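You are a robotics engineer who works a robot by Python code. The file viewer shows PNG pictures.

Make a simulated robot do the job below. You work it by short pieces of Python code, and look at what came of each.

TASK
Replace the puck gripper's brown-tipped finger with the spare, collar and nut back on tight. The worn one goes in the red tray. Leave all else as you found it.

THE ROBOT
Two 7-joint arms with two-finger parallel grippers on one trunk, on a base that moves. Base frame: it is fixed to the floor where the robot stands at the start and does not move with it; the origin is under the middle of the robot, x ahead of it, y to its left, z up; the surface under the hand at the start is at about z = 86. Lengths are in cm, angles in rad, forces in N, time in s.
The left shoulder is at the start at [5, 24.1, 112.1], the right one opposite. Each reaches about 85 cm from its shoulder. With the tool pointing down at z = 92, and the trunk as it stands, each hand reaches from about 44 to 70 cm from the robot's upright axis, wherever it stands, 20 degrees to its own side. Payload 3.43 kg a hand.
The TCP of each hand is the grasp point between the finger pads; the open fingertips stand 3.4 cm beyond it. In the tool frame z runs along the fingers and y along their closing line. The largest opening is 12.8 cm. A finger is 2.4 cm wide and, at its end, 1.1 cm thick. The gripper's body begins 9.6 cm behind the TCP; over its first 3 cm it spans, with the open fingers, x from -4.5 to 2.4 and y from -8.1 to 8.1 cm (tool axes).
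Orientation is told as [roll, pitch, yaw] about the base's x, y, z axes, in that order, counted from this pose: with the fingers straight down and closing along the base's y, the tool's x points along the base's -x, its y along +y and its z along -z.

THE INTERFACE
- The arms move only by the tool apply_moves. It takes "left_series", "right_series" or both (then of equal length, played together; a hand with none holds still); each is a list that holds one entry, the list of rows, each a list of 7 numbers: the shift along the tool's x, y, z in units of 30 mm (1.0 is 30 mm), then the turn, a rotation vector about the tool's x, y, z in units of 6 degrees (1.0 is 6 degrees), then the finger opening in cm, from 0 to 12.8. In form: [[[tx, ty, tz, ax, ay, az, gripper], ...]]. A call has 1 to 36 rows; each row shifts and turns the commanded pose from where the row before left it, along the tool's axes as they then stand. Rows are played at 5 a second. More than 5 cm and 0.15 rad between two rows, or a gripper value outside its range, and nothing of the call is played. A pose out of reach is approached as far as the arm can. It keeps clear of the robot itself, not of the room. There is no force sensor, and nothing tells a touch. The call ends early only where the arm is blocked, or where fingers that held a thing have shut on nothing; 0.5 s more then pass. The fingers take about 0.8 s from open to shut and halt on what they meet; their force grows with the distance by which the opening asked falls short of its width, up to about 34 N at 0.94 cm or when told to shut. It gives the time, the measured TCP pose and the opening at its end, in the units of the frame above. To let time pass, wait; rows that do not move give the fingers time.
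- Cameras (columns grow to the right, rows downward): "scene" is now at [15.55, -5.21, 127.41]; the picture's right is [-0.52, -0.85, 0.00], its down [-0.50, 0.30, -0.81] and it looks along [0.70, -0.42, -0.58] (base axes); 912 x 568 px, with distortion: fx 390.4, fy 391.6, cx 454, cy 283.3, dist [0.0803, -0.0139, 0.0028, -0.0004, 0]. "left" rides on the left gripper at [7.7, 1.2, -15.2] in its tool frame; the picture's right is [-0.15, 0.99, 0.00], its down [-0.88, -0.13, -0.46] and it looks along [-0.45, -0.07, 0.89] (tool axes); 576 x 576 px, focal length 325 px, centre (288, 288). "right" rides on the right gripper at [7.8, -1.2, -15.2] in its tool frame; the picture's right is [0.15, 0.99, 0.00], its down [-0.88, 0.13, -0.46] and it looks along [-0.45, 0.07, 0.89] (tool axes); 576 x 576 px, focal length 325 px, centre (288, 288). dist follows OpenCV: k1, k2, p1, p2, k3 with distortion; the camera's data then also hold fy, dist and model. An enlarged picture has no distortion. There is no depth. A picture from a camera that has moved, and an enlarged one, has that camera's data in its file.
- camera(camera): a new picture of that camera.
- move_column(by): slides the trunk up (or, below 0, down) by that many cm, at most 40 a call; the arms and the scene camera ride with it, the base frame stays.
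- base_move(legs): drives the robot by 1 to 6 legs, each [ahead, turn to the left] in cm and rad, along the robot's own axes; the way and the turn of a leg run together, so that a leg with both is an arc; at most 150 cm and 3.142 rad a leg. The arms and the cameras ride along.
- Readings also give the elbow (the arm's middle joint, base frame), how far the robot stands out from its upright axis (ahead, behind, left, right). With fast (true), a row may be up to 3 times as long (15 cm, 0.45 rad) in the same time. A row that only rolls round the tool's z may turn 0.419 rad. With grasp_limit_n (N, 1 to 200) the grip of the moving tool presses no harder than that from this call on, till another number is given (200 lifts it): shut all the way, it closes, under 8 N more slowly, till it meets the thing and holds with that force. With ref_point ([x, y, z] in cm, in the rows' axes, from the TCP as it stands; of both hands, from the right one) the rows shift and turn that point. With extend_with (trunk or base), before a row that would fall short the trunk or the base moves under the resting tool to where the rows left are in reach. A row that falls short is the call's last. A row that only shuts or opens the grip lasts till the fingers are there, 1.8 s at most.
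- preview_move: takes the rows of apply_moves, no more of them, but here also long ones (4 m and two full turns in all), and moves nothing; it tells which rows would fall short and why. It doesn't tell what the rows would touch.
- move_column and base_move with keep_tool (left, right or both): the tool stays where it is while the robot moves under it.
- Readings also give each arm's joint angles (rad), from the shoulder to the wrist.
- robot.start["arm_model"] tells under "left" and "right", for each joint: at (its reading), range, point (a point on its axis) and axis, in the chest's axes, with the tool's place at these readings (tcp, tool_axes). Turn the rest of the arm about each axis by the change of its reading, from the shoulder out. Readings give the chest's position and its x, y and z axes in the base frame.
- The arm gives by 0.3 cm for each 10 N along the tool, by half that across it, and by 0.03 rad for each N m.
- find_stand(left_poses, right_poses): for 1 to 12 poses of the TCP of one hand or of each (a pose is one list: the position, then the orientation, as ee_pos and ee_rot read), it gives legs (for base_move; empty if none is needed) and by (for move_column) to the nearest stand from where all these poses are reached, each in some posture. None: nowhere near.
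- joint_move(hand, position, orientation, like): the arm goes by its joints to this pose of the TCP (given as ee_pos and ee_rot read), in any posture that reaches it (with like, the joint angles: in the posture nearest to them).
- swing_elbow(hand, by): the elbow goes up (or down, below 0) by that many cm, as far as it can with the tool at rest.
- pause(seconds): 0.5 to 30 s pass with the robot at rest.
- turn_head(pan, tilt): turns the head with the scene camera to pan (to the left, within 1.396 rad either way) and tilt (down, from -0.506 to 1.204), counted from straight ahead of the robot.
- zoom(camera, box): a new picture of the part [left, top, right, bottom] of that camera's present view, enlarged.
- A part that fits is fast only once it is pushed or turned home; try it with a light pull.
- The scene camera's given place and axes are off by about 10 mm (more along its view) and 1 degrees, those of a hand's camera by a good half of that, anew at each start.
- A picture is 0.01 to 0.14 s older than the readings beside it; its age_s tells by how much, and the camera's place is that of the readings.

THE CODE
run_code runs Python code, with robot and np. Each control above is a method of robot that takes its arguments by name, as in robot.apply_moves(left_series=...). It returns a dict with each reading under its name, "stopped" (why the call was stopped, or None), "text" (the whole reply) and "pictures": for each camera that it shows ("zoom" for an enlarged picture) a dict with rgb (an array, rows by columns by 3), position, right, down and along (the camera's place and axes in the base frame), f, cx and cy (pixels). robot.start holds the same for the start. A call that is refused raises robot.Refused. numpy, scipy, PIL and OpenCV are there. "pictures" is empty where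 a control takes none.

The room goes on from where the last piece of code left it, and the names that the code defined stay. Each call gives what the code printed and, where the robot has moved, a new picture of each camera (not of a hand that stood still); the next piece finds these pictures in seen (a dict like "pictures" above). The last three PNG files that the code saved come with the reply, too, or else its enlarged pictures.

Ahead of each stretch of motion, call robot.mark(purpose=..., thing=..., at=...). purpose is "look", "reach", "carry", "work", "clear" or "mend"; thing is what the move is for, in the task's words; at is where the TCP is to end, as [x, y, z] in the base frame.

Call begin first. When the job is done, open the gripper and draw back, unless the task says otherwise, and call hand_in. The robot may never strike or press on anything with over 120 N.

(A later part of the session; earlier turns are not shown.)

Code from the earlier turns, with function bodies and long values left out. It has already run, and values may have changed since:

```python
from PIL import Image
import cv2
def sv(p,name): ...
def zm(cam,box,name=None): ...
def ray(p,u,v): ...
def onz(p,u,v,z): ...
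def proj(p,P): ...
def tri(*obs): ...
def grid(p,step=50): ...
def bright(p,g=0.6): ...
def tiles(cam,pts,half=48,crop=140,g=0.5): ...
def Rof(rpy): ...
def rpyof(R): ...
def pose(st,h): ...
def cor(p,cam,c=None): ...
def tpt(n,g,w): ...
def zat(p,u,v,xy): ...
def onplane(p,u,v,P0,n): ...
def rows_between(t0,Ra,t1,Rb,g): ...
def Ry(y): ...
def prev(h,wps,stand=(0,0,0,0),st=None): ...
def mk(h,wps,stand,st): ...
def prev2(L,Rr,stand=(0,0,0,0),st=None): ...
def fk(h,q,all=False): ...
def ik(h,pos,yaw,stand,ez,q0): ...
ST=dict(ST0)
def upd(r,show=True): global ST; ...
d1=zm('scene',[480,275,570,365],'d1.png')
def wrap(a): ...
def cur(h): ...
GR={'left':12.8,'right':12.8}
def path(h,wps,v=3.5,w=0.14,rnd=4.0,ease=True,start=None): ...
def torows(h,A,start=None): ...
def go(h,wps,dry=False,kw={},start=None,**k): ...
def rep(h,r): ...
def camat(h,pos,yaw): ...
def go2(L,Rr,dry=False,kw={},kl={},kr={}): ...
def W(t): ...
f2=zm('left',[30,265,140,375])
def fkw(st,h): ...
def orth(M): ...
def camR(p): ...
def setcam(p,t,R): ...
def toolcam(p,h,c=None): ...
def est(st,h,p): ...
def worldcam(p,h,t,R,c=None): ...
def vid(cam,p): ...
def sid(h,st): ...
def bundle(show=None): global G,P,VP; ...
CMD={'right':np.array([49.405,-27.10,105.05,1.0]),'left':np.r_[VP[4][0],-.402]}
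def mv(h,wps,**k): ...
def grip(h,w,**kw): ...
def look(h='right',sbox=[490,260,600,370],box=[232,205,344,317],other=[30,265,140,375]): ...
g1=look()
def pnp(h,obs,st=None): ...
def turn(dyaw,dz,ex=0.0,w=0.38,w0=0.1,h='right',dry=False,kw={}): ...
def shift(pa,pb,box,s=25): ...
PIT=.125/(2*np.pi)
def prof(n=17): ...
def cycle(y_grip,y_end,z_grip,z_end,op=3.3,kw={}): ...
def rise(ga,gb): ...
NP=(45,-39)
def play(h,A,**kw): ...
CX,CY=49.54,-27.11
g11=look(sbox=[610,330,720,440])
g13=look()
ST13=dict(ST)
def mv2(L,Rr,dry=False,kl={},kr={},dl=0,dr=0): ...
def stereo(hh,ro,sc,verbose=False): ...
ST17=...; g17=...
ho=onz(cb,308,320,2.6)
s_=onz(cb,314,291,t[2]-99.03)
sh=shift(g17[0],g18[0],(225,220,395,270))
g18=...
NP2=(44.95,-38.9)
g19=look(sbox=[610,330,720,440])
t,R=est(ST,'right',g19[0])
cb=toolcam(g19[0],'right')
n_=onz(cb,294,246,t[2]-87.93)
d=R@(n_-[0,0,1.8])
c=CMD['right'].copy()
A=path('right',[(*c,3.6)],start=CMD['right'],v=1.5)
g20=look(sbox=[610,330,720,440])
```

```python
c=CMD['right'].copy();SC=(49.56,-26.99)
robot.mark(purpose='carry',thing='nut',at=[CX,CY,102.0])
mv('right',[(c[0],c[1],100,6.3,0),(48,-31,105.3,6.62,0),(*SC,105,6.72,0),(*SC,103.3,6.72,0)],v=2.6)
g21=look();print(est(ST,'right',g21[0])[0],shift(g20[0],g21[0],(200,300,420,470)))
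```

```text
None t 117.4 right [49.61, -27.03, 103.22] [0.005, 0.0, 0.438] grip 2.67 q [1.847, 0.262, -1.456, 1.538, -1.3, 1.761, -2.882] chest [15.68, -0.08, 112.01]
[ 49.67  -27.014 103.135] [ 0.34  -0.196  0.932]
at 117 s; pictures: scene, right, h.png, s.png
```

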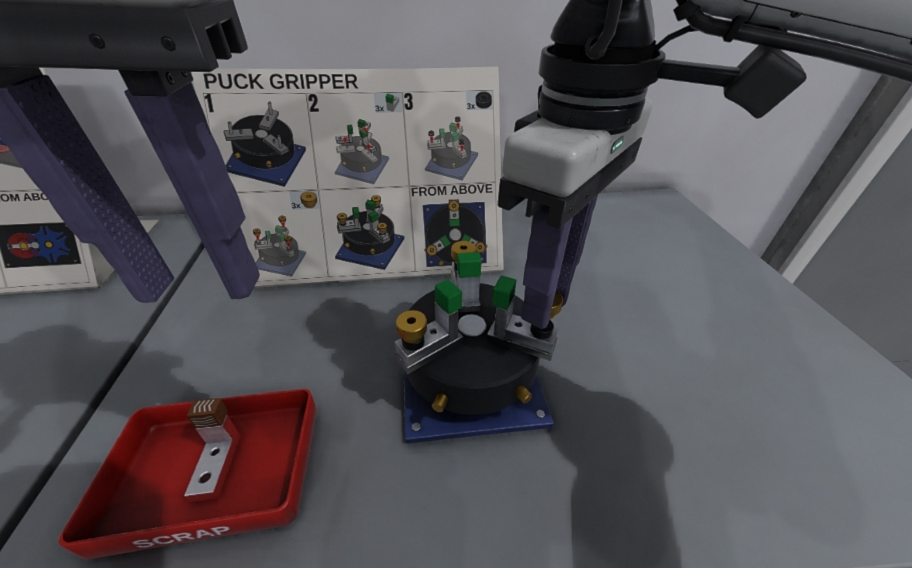

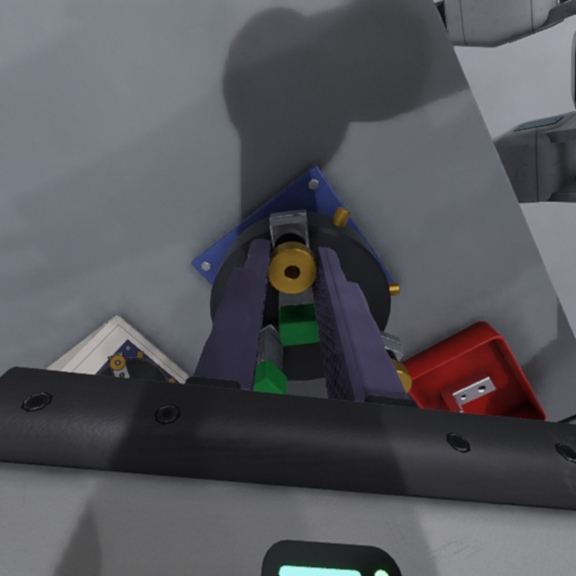

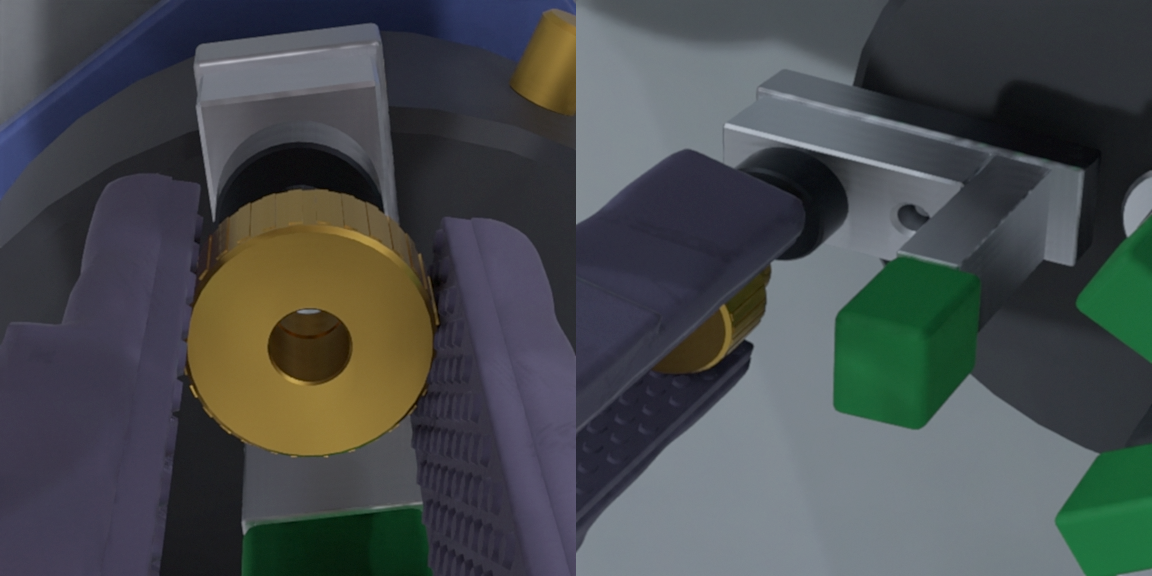

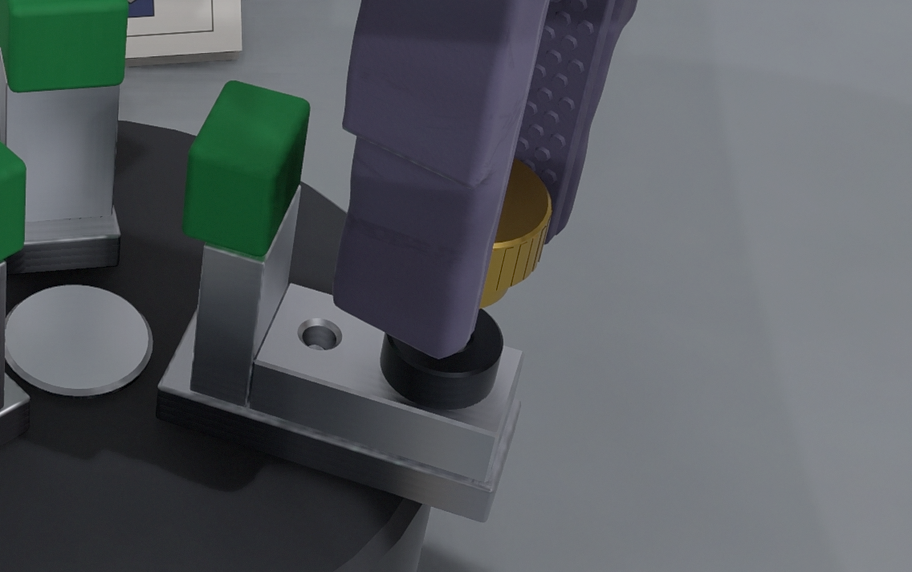

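```python
t,R=est(ST,'right',g21[0]);cb=toolcam(g21[0],'right');nb=onz(cb,310,347,1.72);print('nut',nb)
res=[]
for gref,stref,suv,box in ((g13,ST13,(291,255),(178,26,378,72)),(g17,ST17,(314,291),(193,48,397,100))):
    tr,Rr_=est(stref,'right',gref[0]);cr=worldcam(gref[0],'right',tr,Rr_)
    sh=shift(gref[0],g21[0],box,s=min(box[1],36));m=np.array([(box[0]+box[2])/2,(box[1]+box[3])/2+5])
    off=onz(cr,*suv,99.03)-onz(cr,*m,95.4)
    s_=onz(worldcam(g21[0],'right',t,R),*(m+sh[:2]),95.4)+off
    d=s_-(t+R@[nb[0],nb[1],3.72]);print(sh,off,d);res.append(d)
d=np.mean(res,0)
```

```text
nut [ 0.07  -0.006  1.72 ]
[10.769 -3.994  0.975] [1.224 0.998 3.63 ] [-0.085 -0.1   -0.385]
[ -7.225 -31.059   0.977] [1.228 1.047 3.63 ] [-0.098 -0.078 -0.385]
at 117 s; pictures: none, as the robot has not moved
```

```python
c=CMD['right'].copy();c[:2]+=d[:2]*.8
robot.mark(purpose='work',thing='nut',at=[CX,CY,101.9])
play('right',[[c[0],c[1],z,c[3],0] for z in (103.22,103.05,102.85,102.6,102.35,102.1,101.9)])
g22=look();print(est(ST,'right',g22[0])[0],CMD['right'],shift(g20[0],g22[0],(200,300,420,470)))
```

```text
None t 119.1 right [49.72, -27.05, 102.05] [0.002, -0.002, 0.44] grip 2.66 q [1.829, 0.272, -1.464, 1.562, -1.319, 1.742, -2.875] chest [15.69, -0.05, 112.01]
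[ 49.66  -27.078 102.014] [ 49.487 -27.061 101.9     6.72 ] [ 0.216 -0.105  0.904]
at 119 s; pictures: scene, right, h.png, s.png
```

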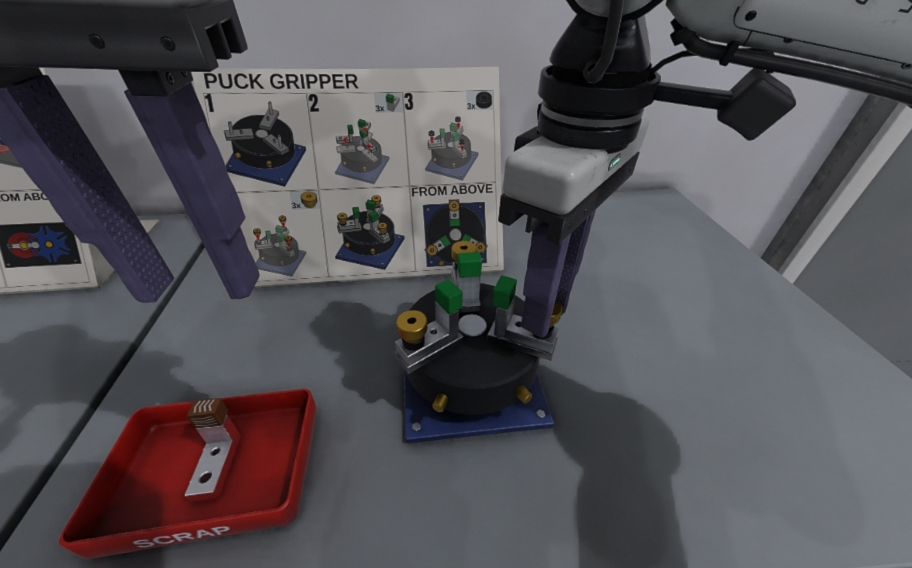

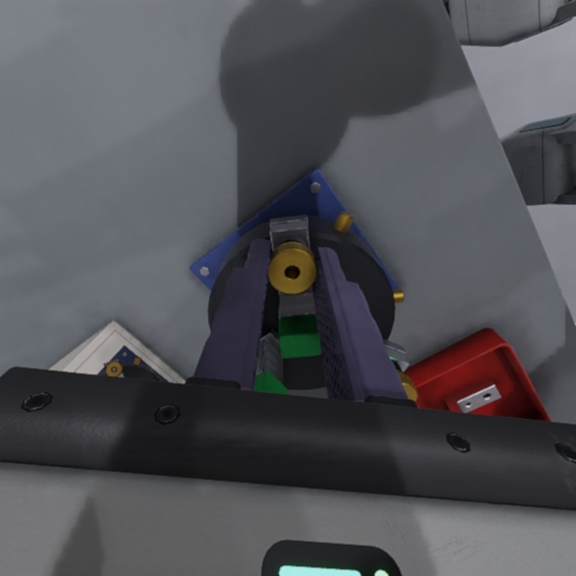

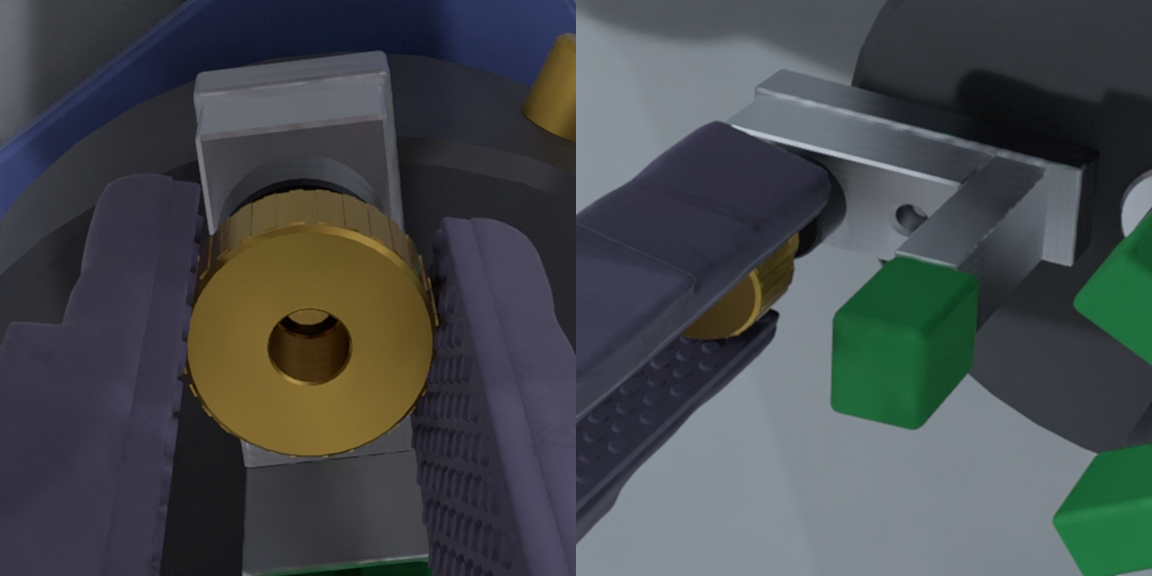

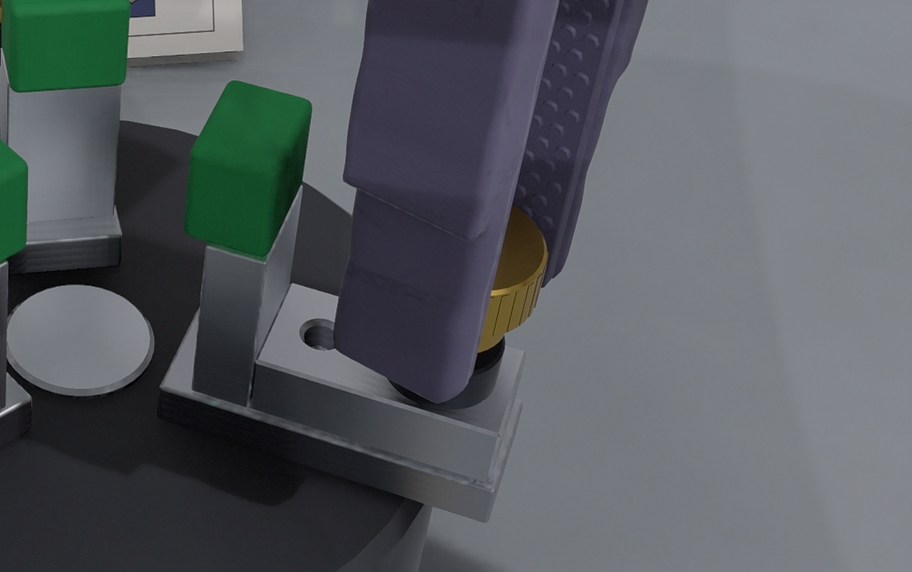

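```python
ctr=CMD['right'][:3]+Ry(CMD['right'][3])@[.07,0,0];print(ctr)
turn(-5.72,-.11,ex=.07)
g23=look();print(est(ST,'right',g23[0])[0],CMD['right'],shift(g20[0],g23[0],(200,300,420,470)))
def holes(*gs):
    out=[]
    for g in gs:
        s=shift(g1[0],g[0],(200,300,420,470));M=np.float32([[4,0,-4*(257+s[0])],[0,4,-4*(302+s[1])]])
        out.append(cv2.warpAffine(bright(g[0],.7),M,(400,400),flags=cv2.INTER_CUBIC))
    Image.fromarray(np.hstack(out)).save('c.png')
holes(g22,g23,g1)
```

```text
[ 49.424 -27.091 101.9  ]
None t 123.1 right [49.5, -27.11, 101.97] [-0.005, -0.005, 1.003] grip 2.65 q [2.389, 0.127, -2.196, 1.574, -0.7, 1.23, 2.536] chest [15.71, 0.11, 112.04]
[ 49.567 -27.045 101.851] [ 49.462 -27.032 101.79    1.   ] [-0.391  0.465  0.784]
at 123 s; pictures: scene, right, h.png, s.png, c.png
```

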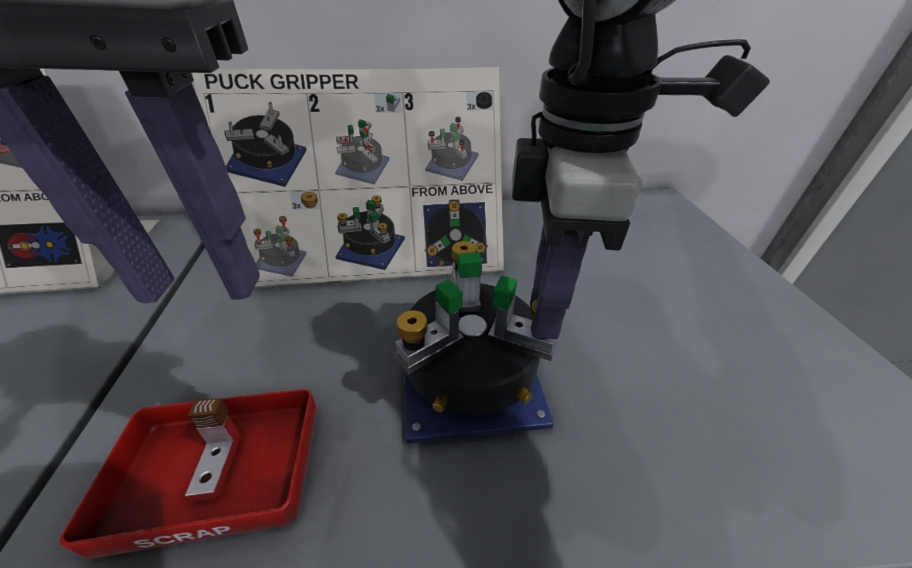

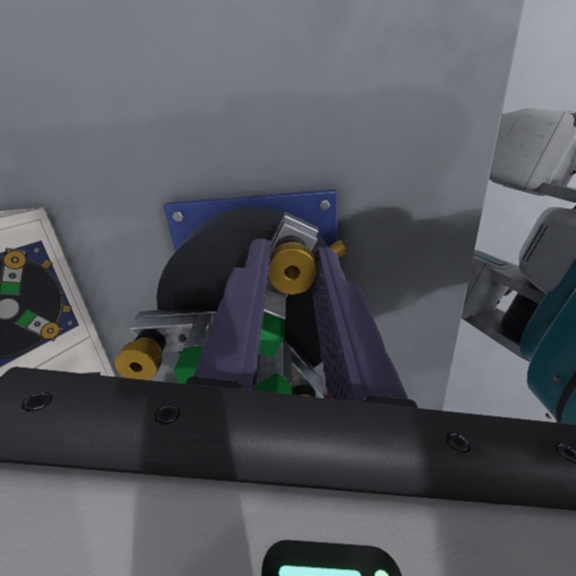

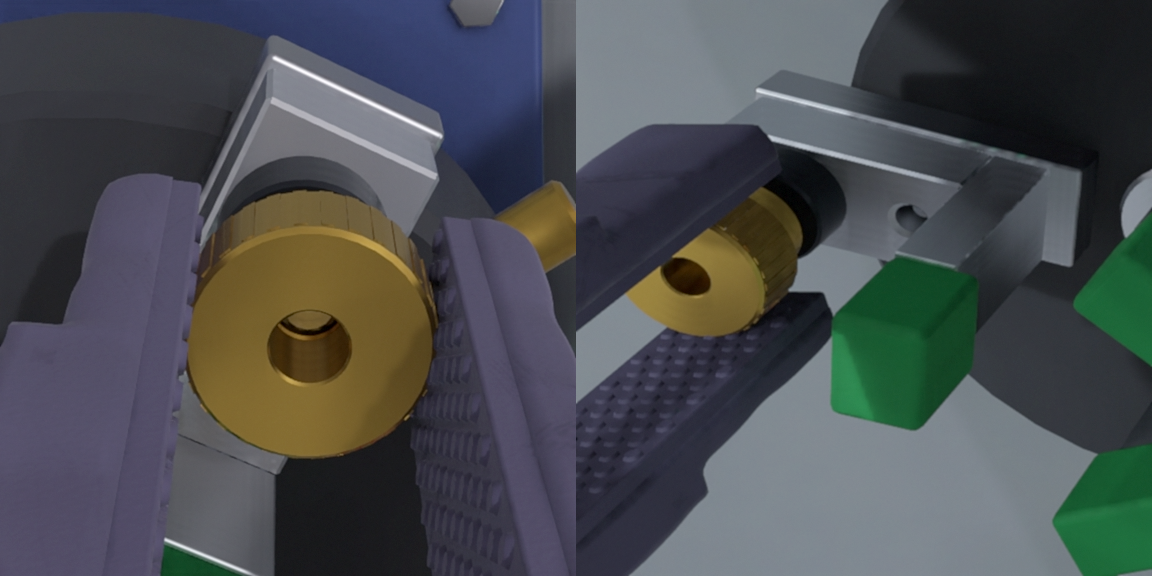

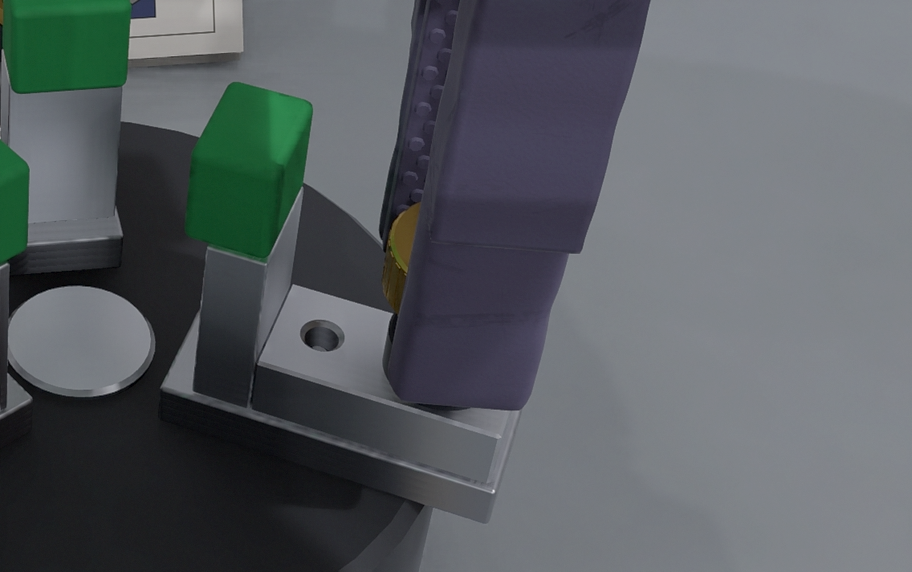

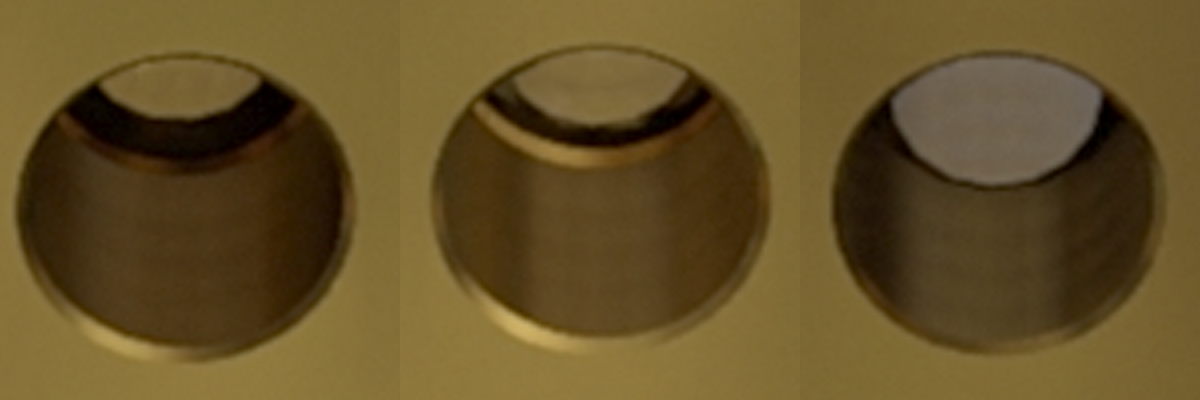

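```python
CX,CY=49.43,-27.09;TT=5.72;gs=[]
for i in range(3):
    zg=102.1-TT*PIT
    robot.mark(purpose='work',thing='nut',at=[49.53,-27.11,round(zg-.15,2)])
    r=cycle(6.4,1.2,zg,zg-.15);TT+=5.2
    gn=look();gs.append(gn)
    s=shift(g23[1],gn[1],(260,260,410,430));n=shift(g23[1],gn[1],(100,245,225,340));dd=(n-s)[:2];k=np.array([-34.4,28.7]);print(TT/2/np.pi,'down',-dd@k/(k@k),'expected',(TT-5.72)*PIT,n[2])
    if r['stopped'] or abs(-dd@k/(k@k)-(TT-5.72)*PIT)>.09: break
holes(*gs,g1)
```

```text
None t 131.2 right [49.4, -27.26, 101.76] [-0.004, 0.002, 1.199] grip 2.66 q [2.361, 0.147, -2.159, 1.576, -0.745, 1.255, 2.372] chest [15.57, -0.0, 111.94]
1.737971978563497 down 0.09248527963497616 expected 0.10345071300973198 0.940518319606781
None t 139.0 right [49.53, -27.17, 101.69] [-0.001, -0.002, 1.199] grip 2.64 q [2.349, 0.152, -2.145, 1.573, -0.757, 1.265, 2.377] chest [15.55, 0.01, 111.89]
2.565577682641353 down 0.1885034553218723 expected 0.20690142601946399 0.9314834475517273
None t 147.0 right [49.49, -27.3, 101.53] [-0.001, 0.002, 1.196] grip 2.64 q [2.337, 0.155, -2.133, 1.574, -0.775, 1.271, 2.393] chest [15.56, 0.01, 111.93]
3.3931833867192087 down 0.2695374730858893 expected 0.31035213902919595 0.9192368388175964
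at 147 s; pictures: scene, right, h.png, s.png, c.png
```

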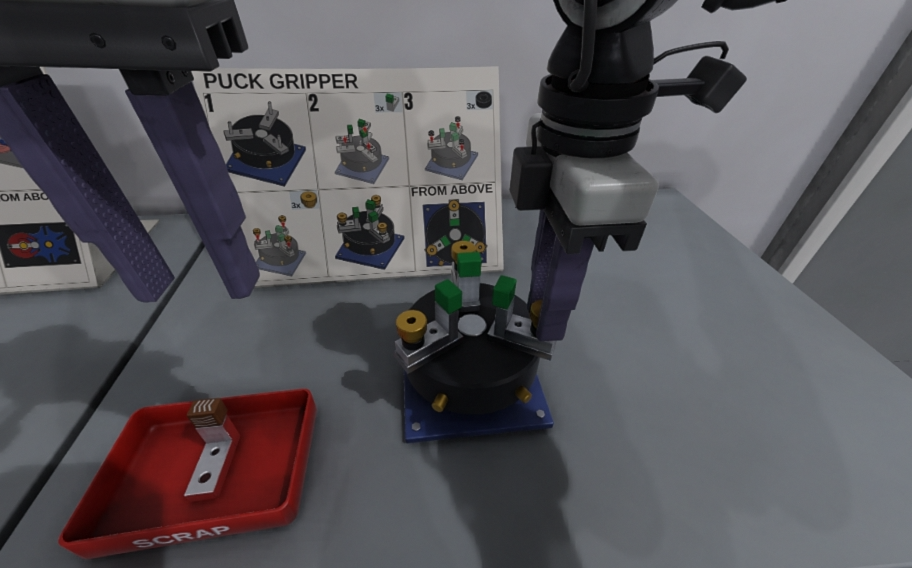

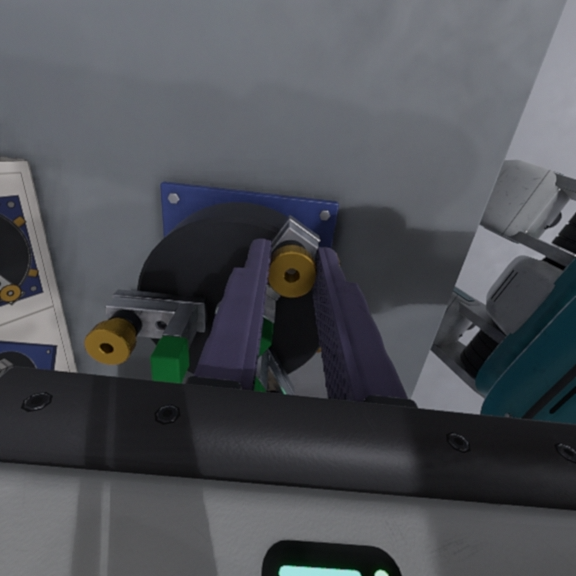

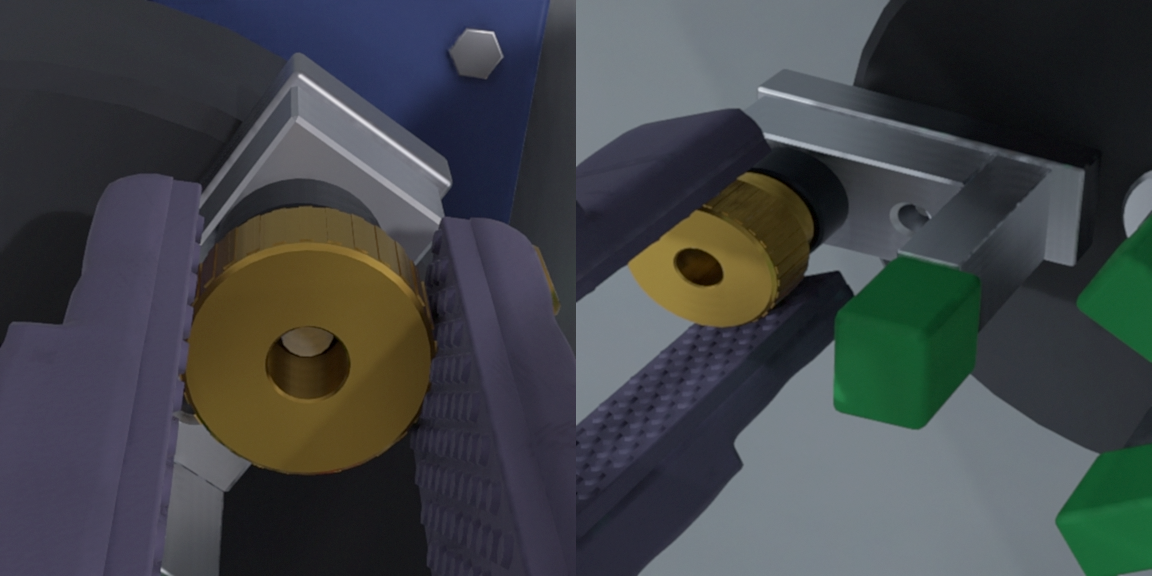

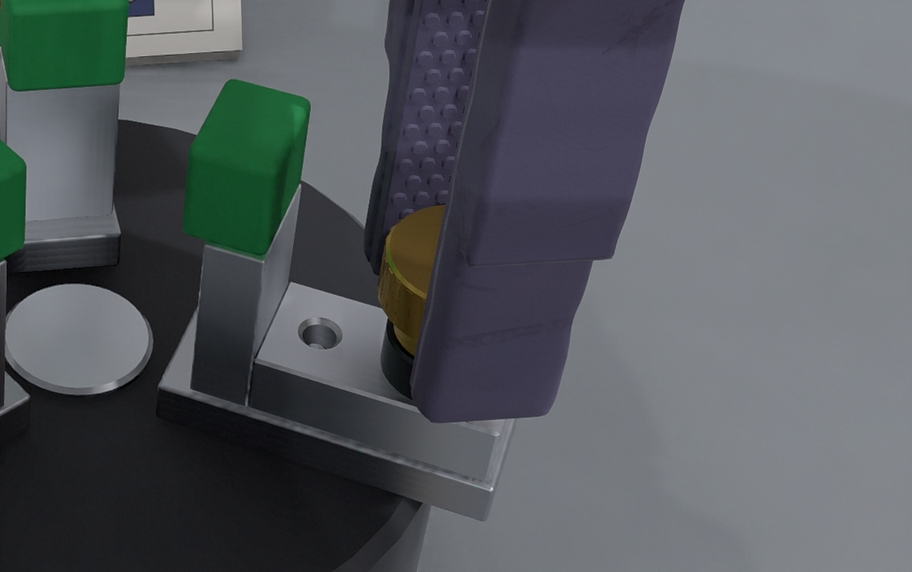

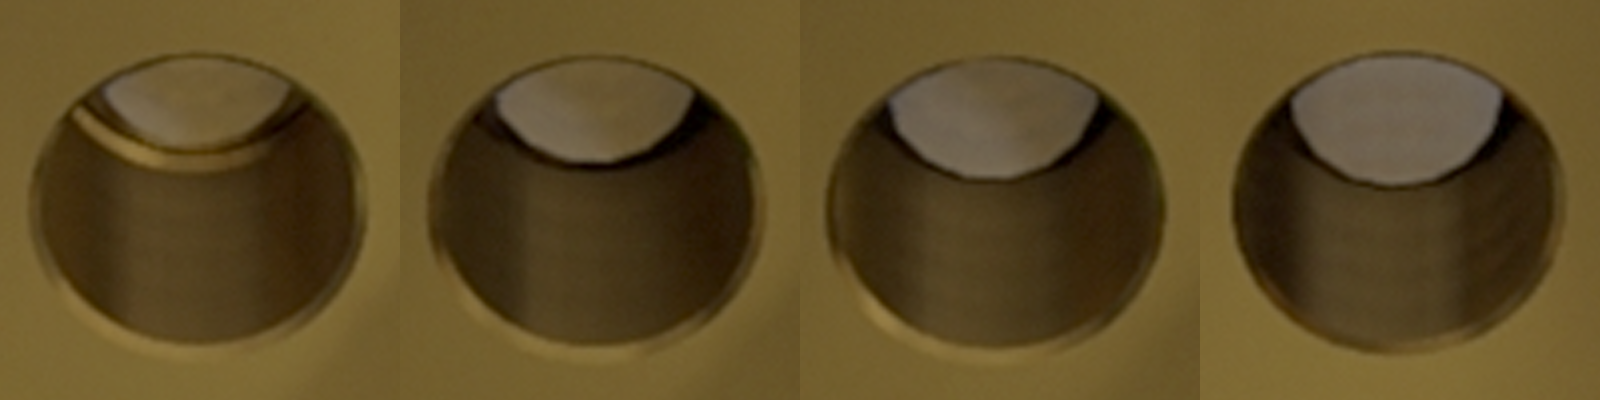

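```python
zg=102.15-TT*PIT;CX,CY=49.45,-27.04
robot.mark(purpose='work',thing='nut',at=[49.53,-27.11,101.55])
r=cycle(6.4,3.1,zg,zg-.08);TT+=3.3
def lag(): return round(float(wrap(.5*ST['right_ee_rot'][2]+.5*(ST['right_ee_rot'][2]+wrap(rpyof(fkw(ST,'right')[1])[2]-ST['right_ee_rot'][2]))-CMD['right'][3])),4)
gs=[look()];print('lag',lag())
def step(dy,n):
    global TT
    c=CMD['right'].copy();r=play('right',[[c[0],c[1],c[2],c[3]-dy*(i+1)/n,0] for i in range(n)]);TT+=dy;gs.append(look());print(TT/2/np.pi,'lag',lag());return r
for dy,n in ((.6,5),(.35,3),(.35,3)):
    if lag()>.012 or r['stopped']: break
    r=step(dy,n)
def knurls(gs): Image.fromarray(np.vstack([cv2.resize(bright(g[0],.7)[185:290,180:445],None,fx=3,fy=3,interpolation=cv2.INTER_CUBIC) for g in gs])).save('k.png')
knurls(gs);holes(*gs[-3:],g1)
```

```text
None t 154.0 right [49.58, -27.04, 101.49] [0.002, 0.001, 3.104] grip 2.64 q [2.096, 0.257, -1.815, 1.573, -1.066, 1.482, 0.651] chest [15.72, 0.04, 111.81]
lag 0.003
None t 155.3 right [49.66, -27.21, 101.54] [0.003, 0.005, 2.508] grip 2.64 q [2.162, 0.236, -1.906, 1.573, -0.993, 1.419, 1.206] chest [15.61, -0.02, 112.03]
4.0138876647776005 lag 0.0087
None t 156.2 right [49.61, -27.21, 101.53] [0.001, 0.007, 2.169] grip 2.68 q [2.199, 0.223, -1.951, 1.578, -0.956, 1.386, 1.529] chest [15.61, -0.05, 112.02]
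4.069591894859765 lag 0.0194
at 156 s; pictures: scene, right, s.png, k.png, c.png
```

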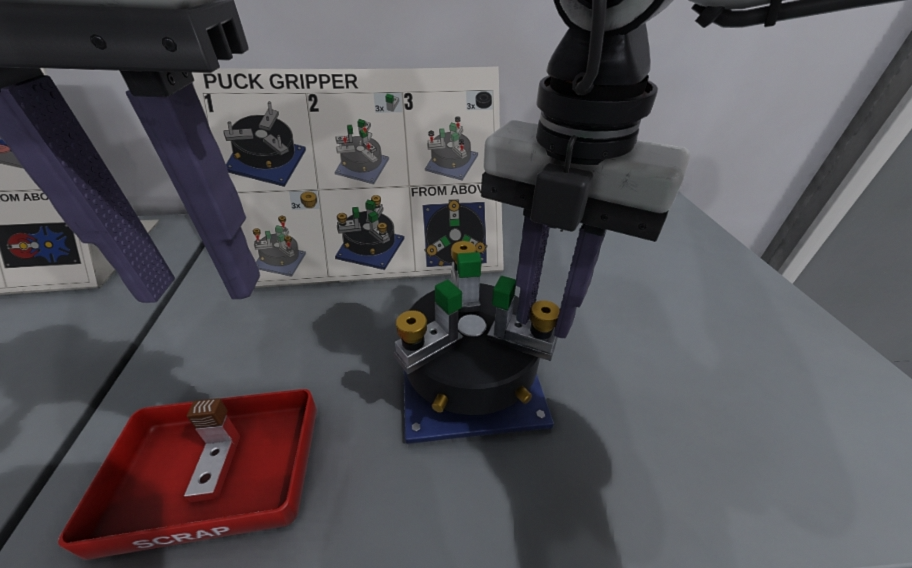

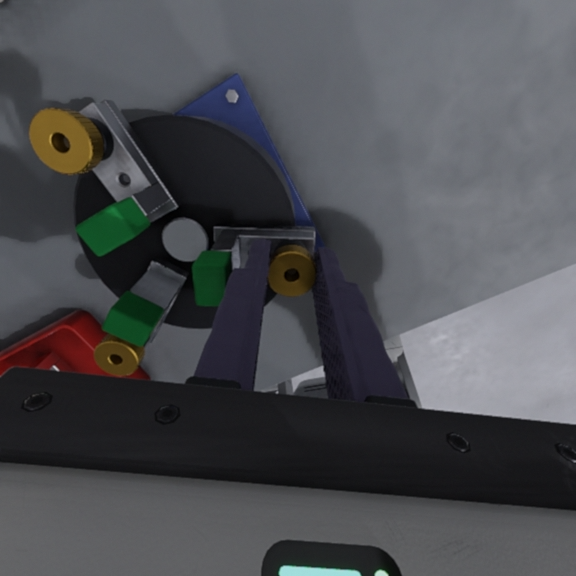

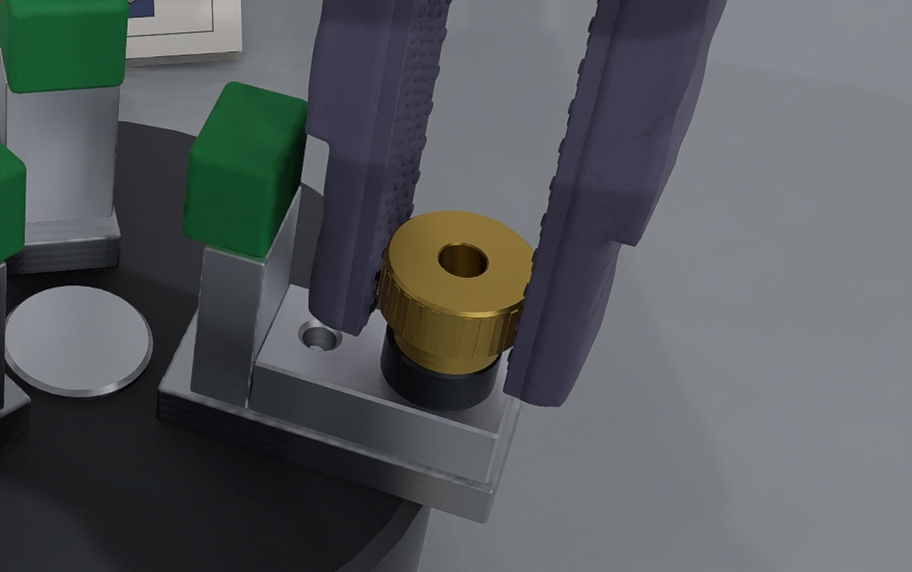

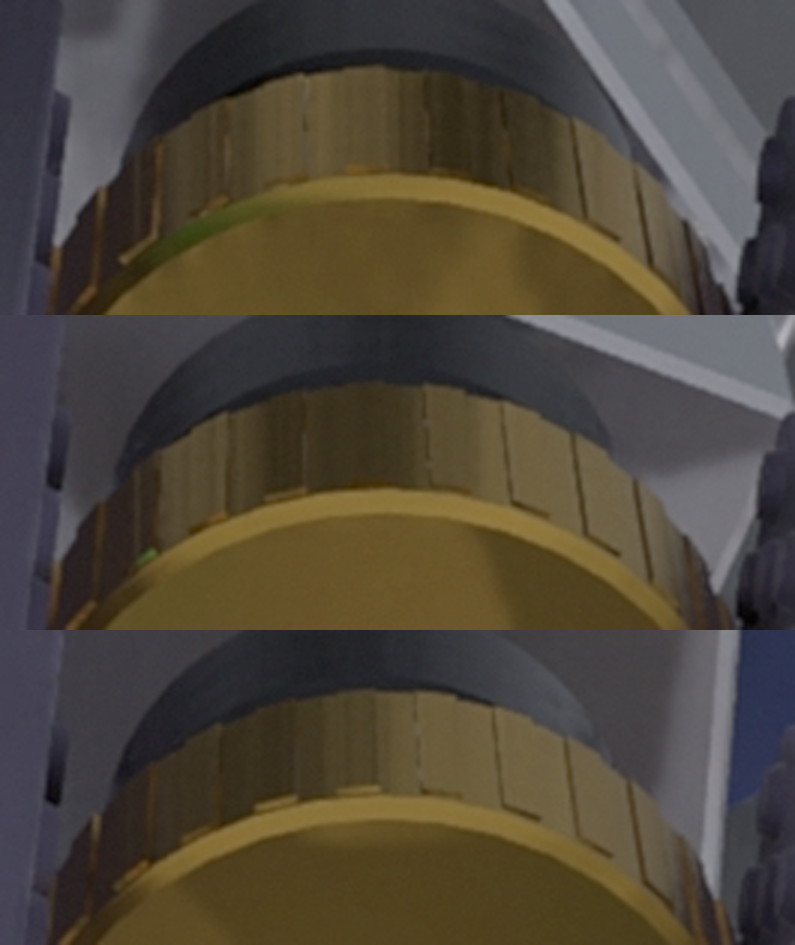

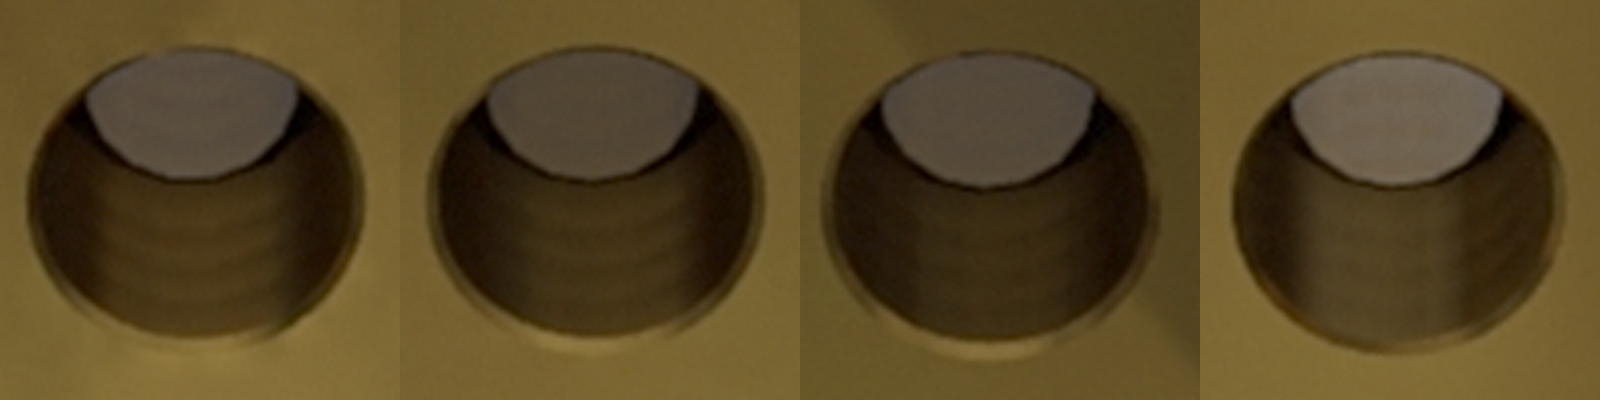

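```python
r=step(.39,4)
knurls(gs[-2:])
Image.fromarray(np.vstack([np.hstack([cv2.resize(bright(g[i],.7)[y:y+s,x:x+s],(540,540),interpolation=cv2.INTER_CUBIC) for g in gs[-2:]]) for i,x,y,s in((2,365,200,200),(1,45,150,200))])).save('c.png')
```

```text
None t 157.2 right [49.52, -27.26, 101.54] [0.0, -0.001, 1.772] grip 2.7 q [2.255, 0.199, -2.026, 1.569, -0.88, 1.342, 1.88] chest [15.67, -0.03, 111.91]
4.131662322665604 lag 0.0113
at 157 s; pictures: scene, right, s.png, k.png, c.png
```

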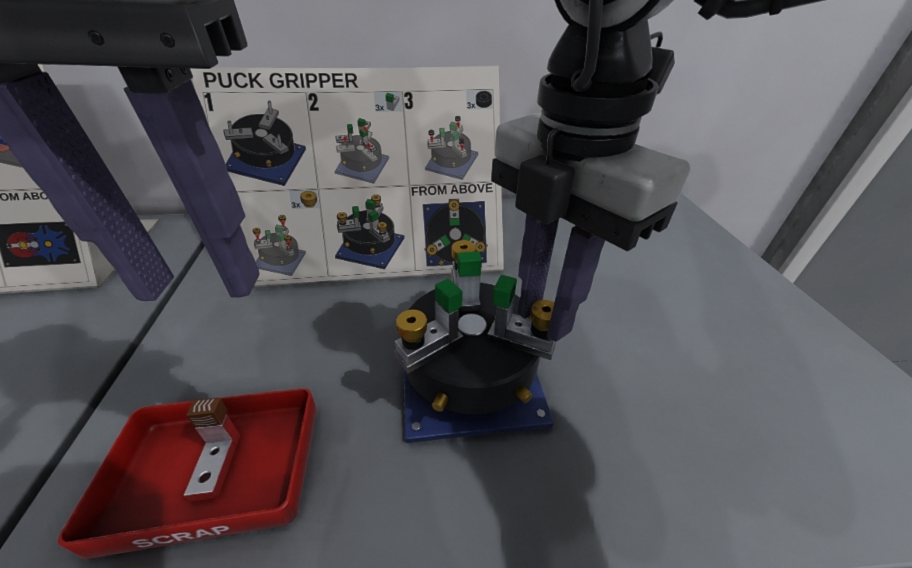

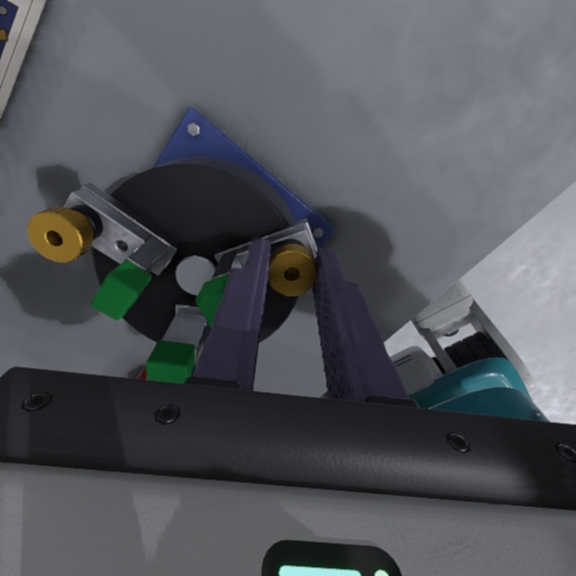

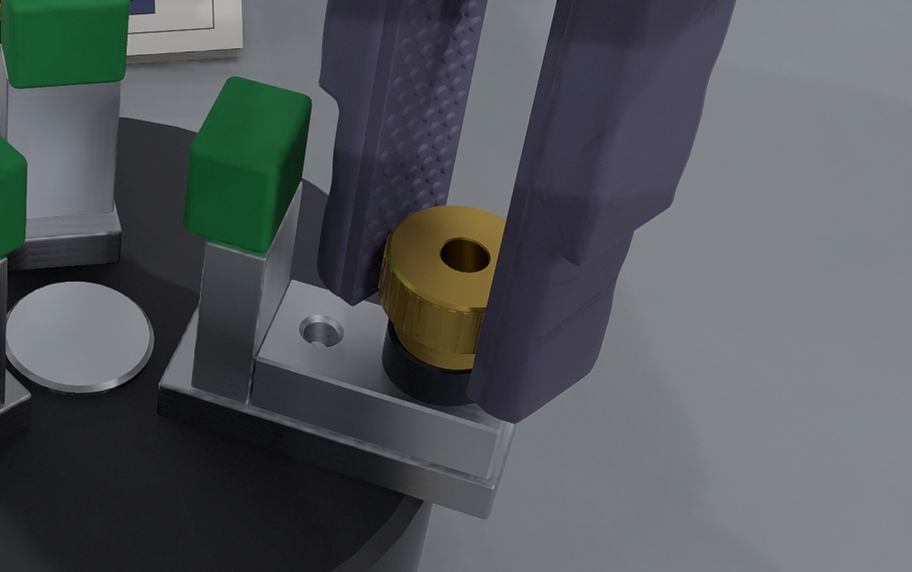

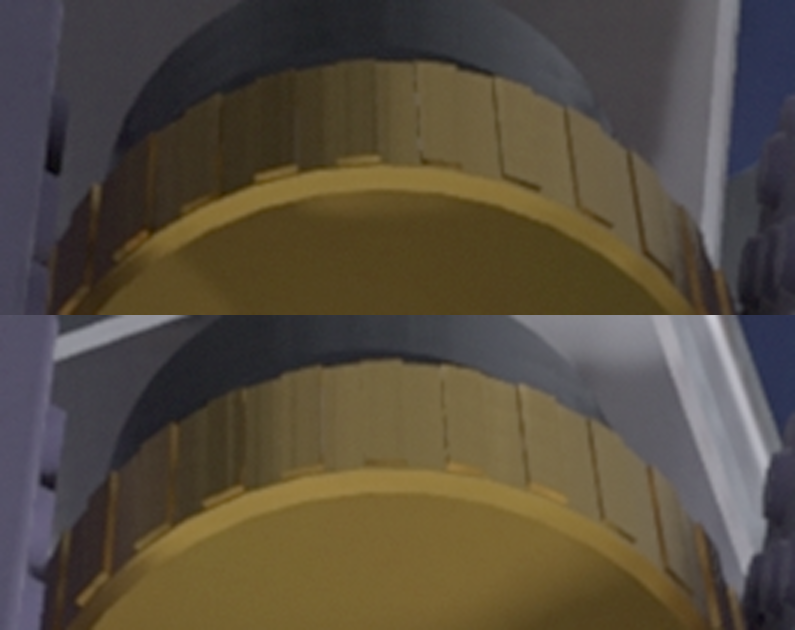

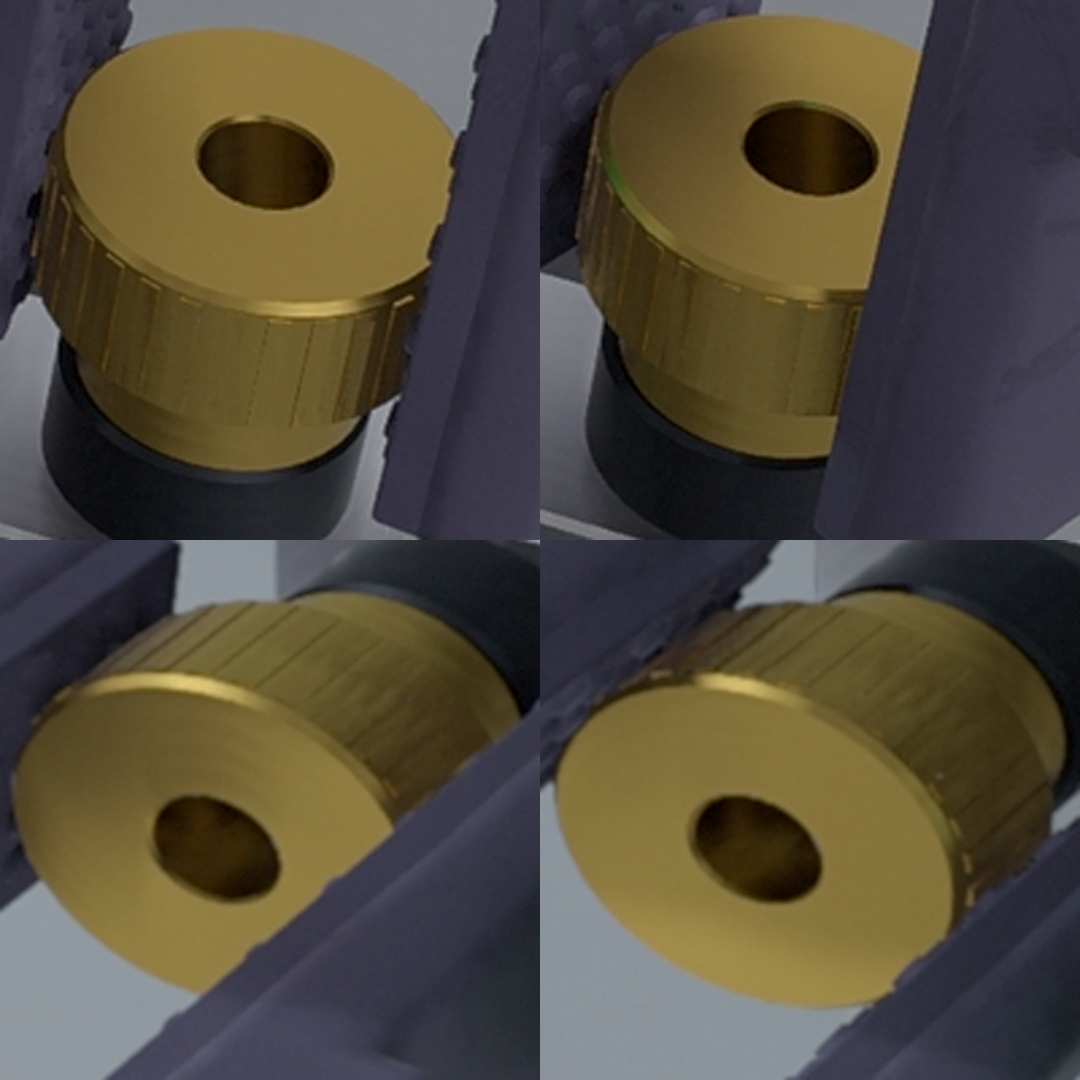

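```python
c=CMD['right'].copy()
robot.mark(purpose='clear',thing='nut',at=[42,-40,111])
A0=np.array([[c[0],c[1],z,c[3],3.35] for z in (c[2],c[2]+.6,c[2]+1.8,c[2]+3.4,c[2]+5.2)])
GR['right']=3.35
A=np.vstack([A0,path('right',[(c[0],c[1],110,c[3],4.5),(42,-40,111,c[3],9)],start=A0[-1,:4],v=3.2)])
txt=robot.preview_move(right_series=[torows('right',A,CMD['right'])])['text'];print(txt)
if 'every' in txt: play('right',A)
f1_=zm('scene',[480,275,570,365],'d1.png');f2_=zm('scene',[385,240,565,445],'d2.png');f3_=zm('left',[30,265,140,375])
Image.fromarray(np.hstack([bright(f2,.8),bright(f3_,.8)])).save('c.png')
print('disc',shift(d1,f1_,(30,250,215,395)),'nut',shift(d1,f1_,(480,160,690,330)),'foot',shift(d1,f1_,(260,330,480,470)))
```

```text
every row is in reach
None t 160.5 right [42.09, -40.11, 110.75] [0.004, -0.003, 1.762] grip 8.94 q [2.403, 0.552, -2.039, 1.559, -0.887, 1.625, 1.618] chest [15.65, -0.04, 111.93]
disc [ 0.627 -6.627  0.988] nut [ 1.396 -7.71   0.959] foot [ 3.384 -7.098  0.98 ]
at 161 s; pictures: scene, right, d1.png, d2.png, c.png
```

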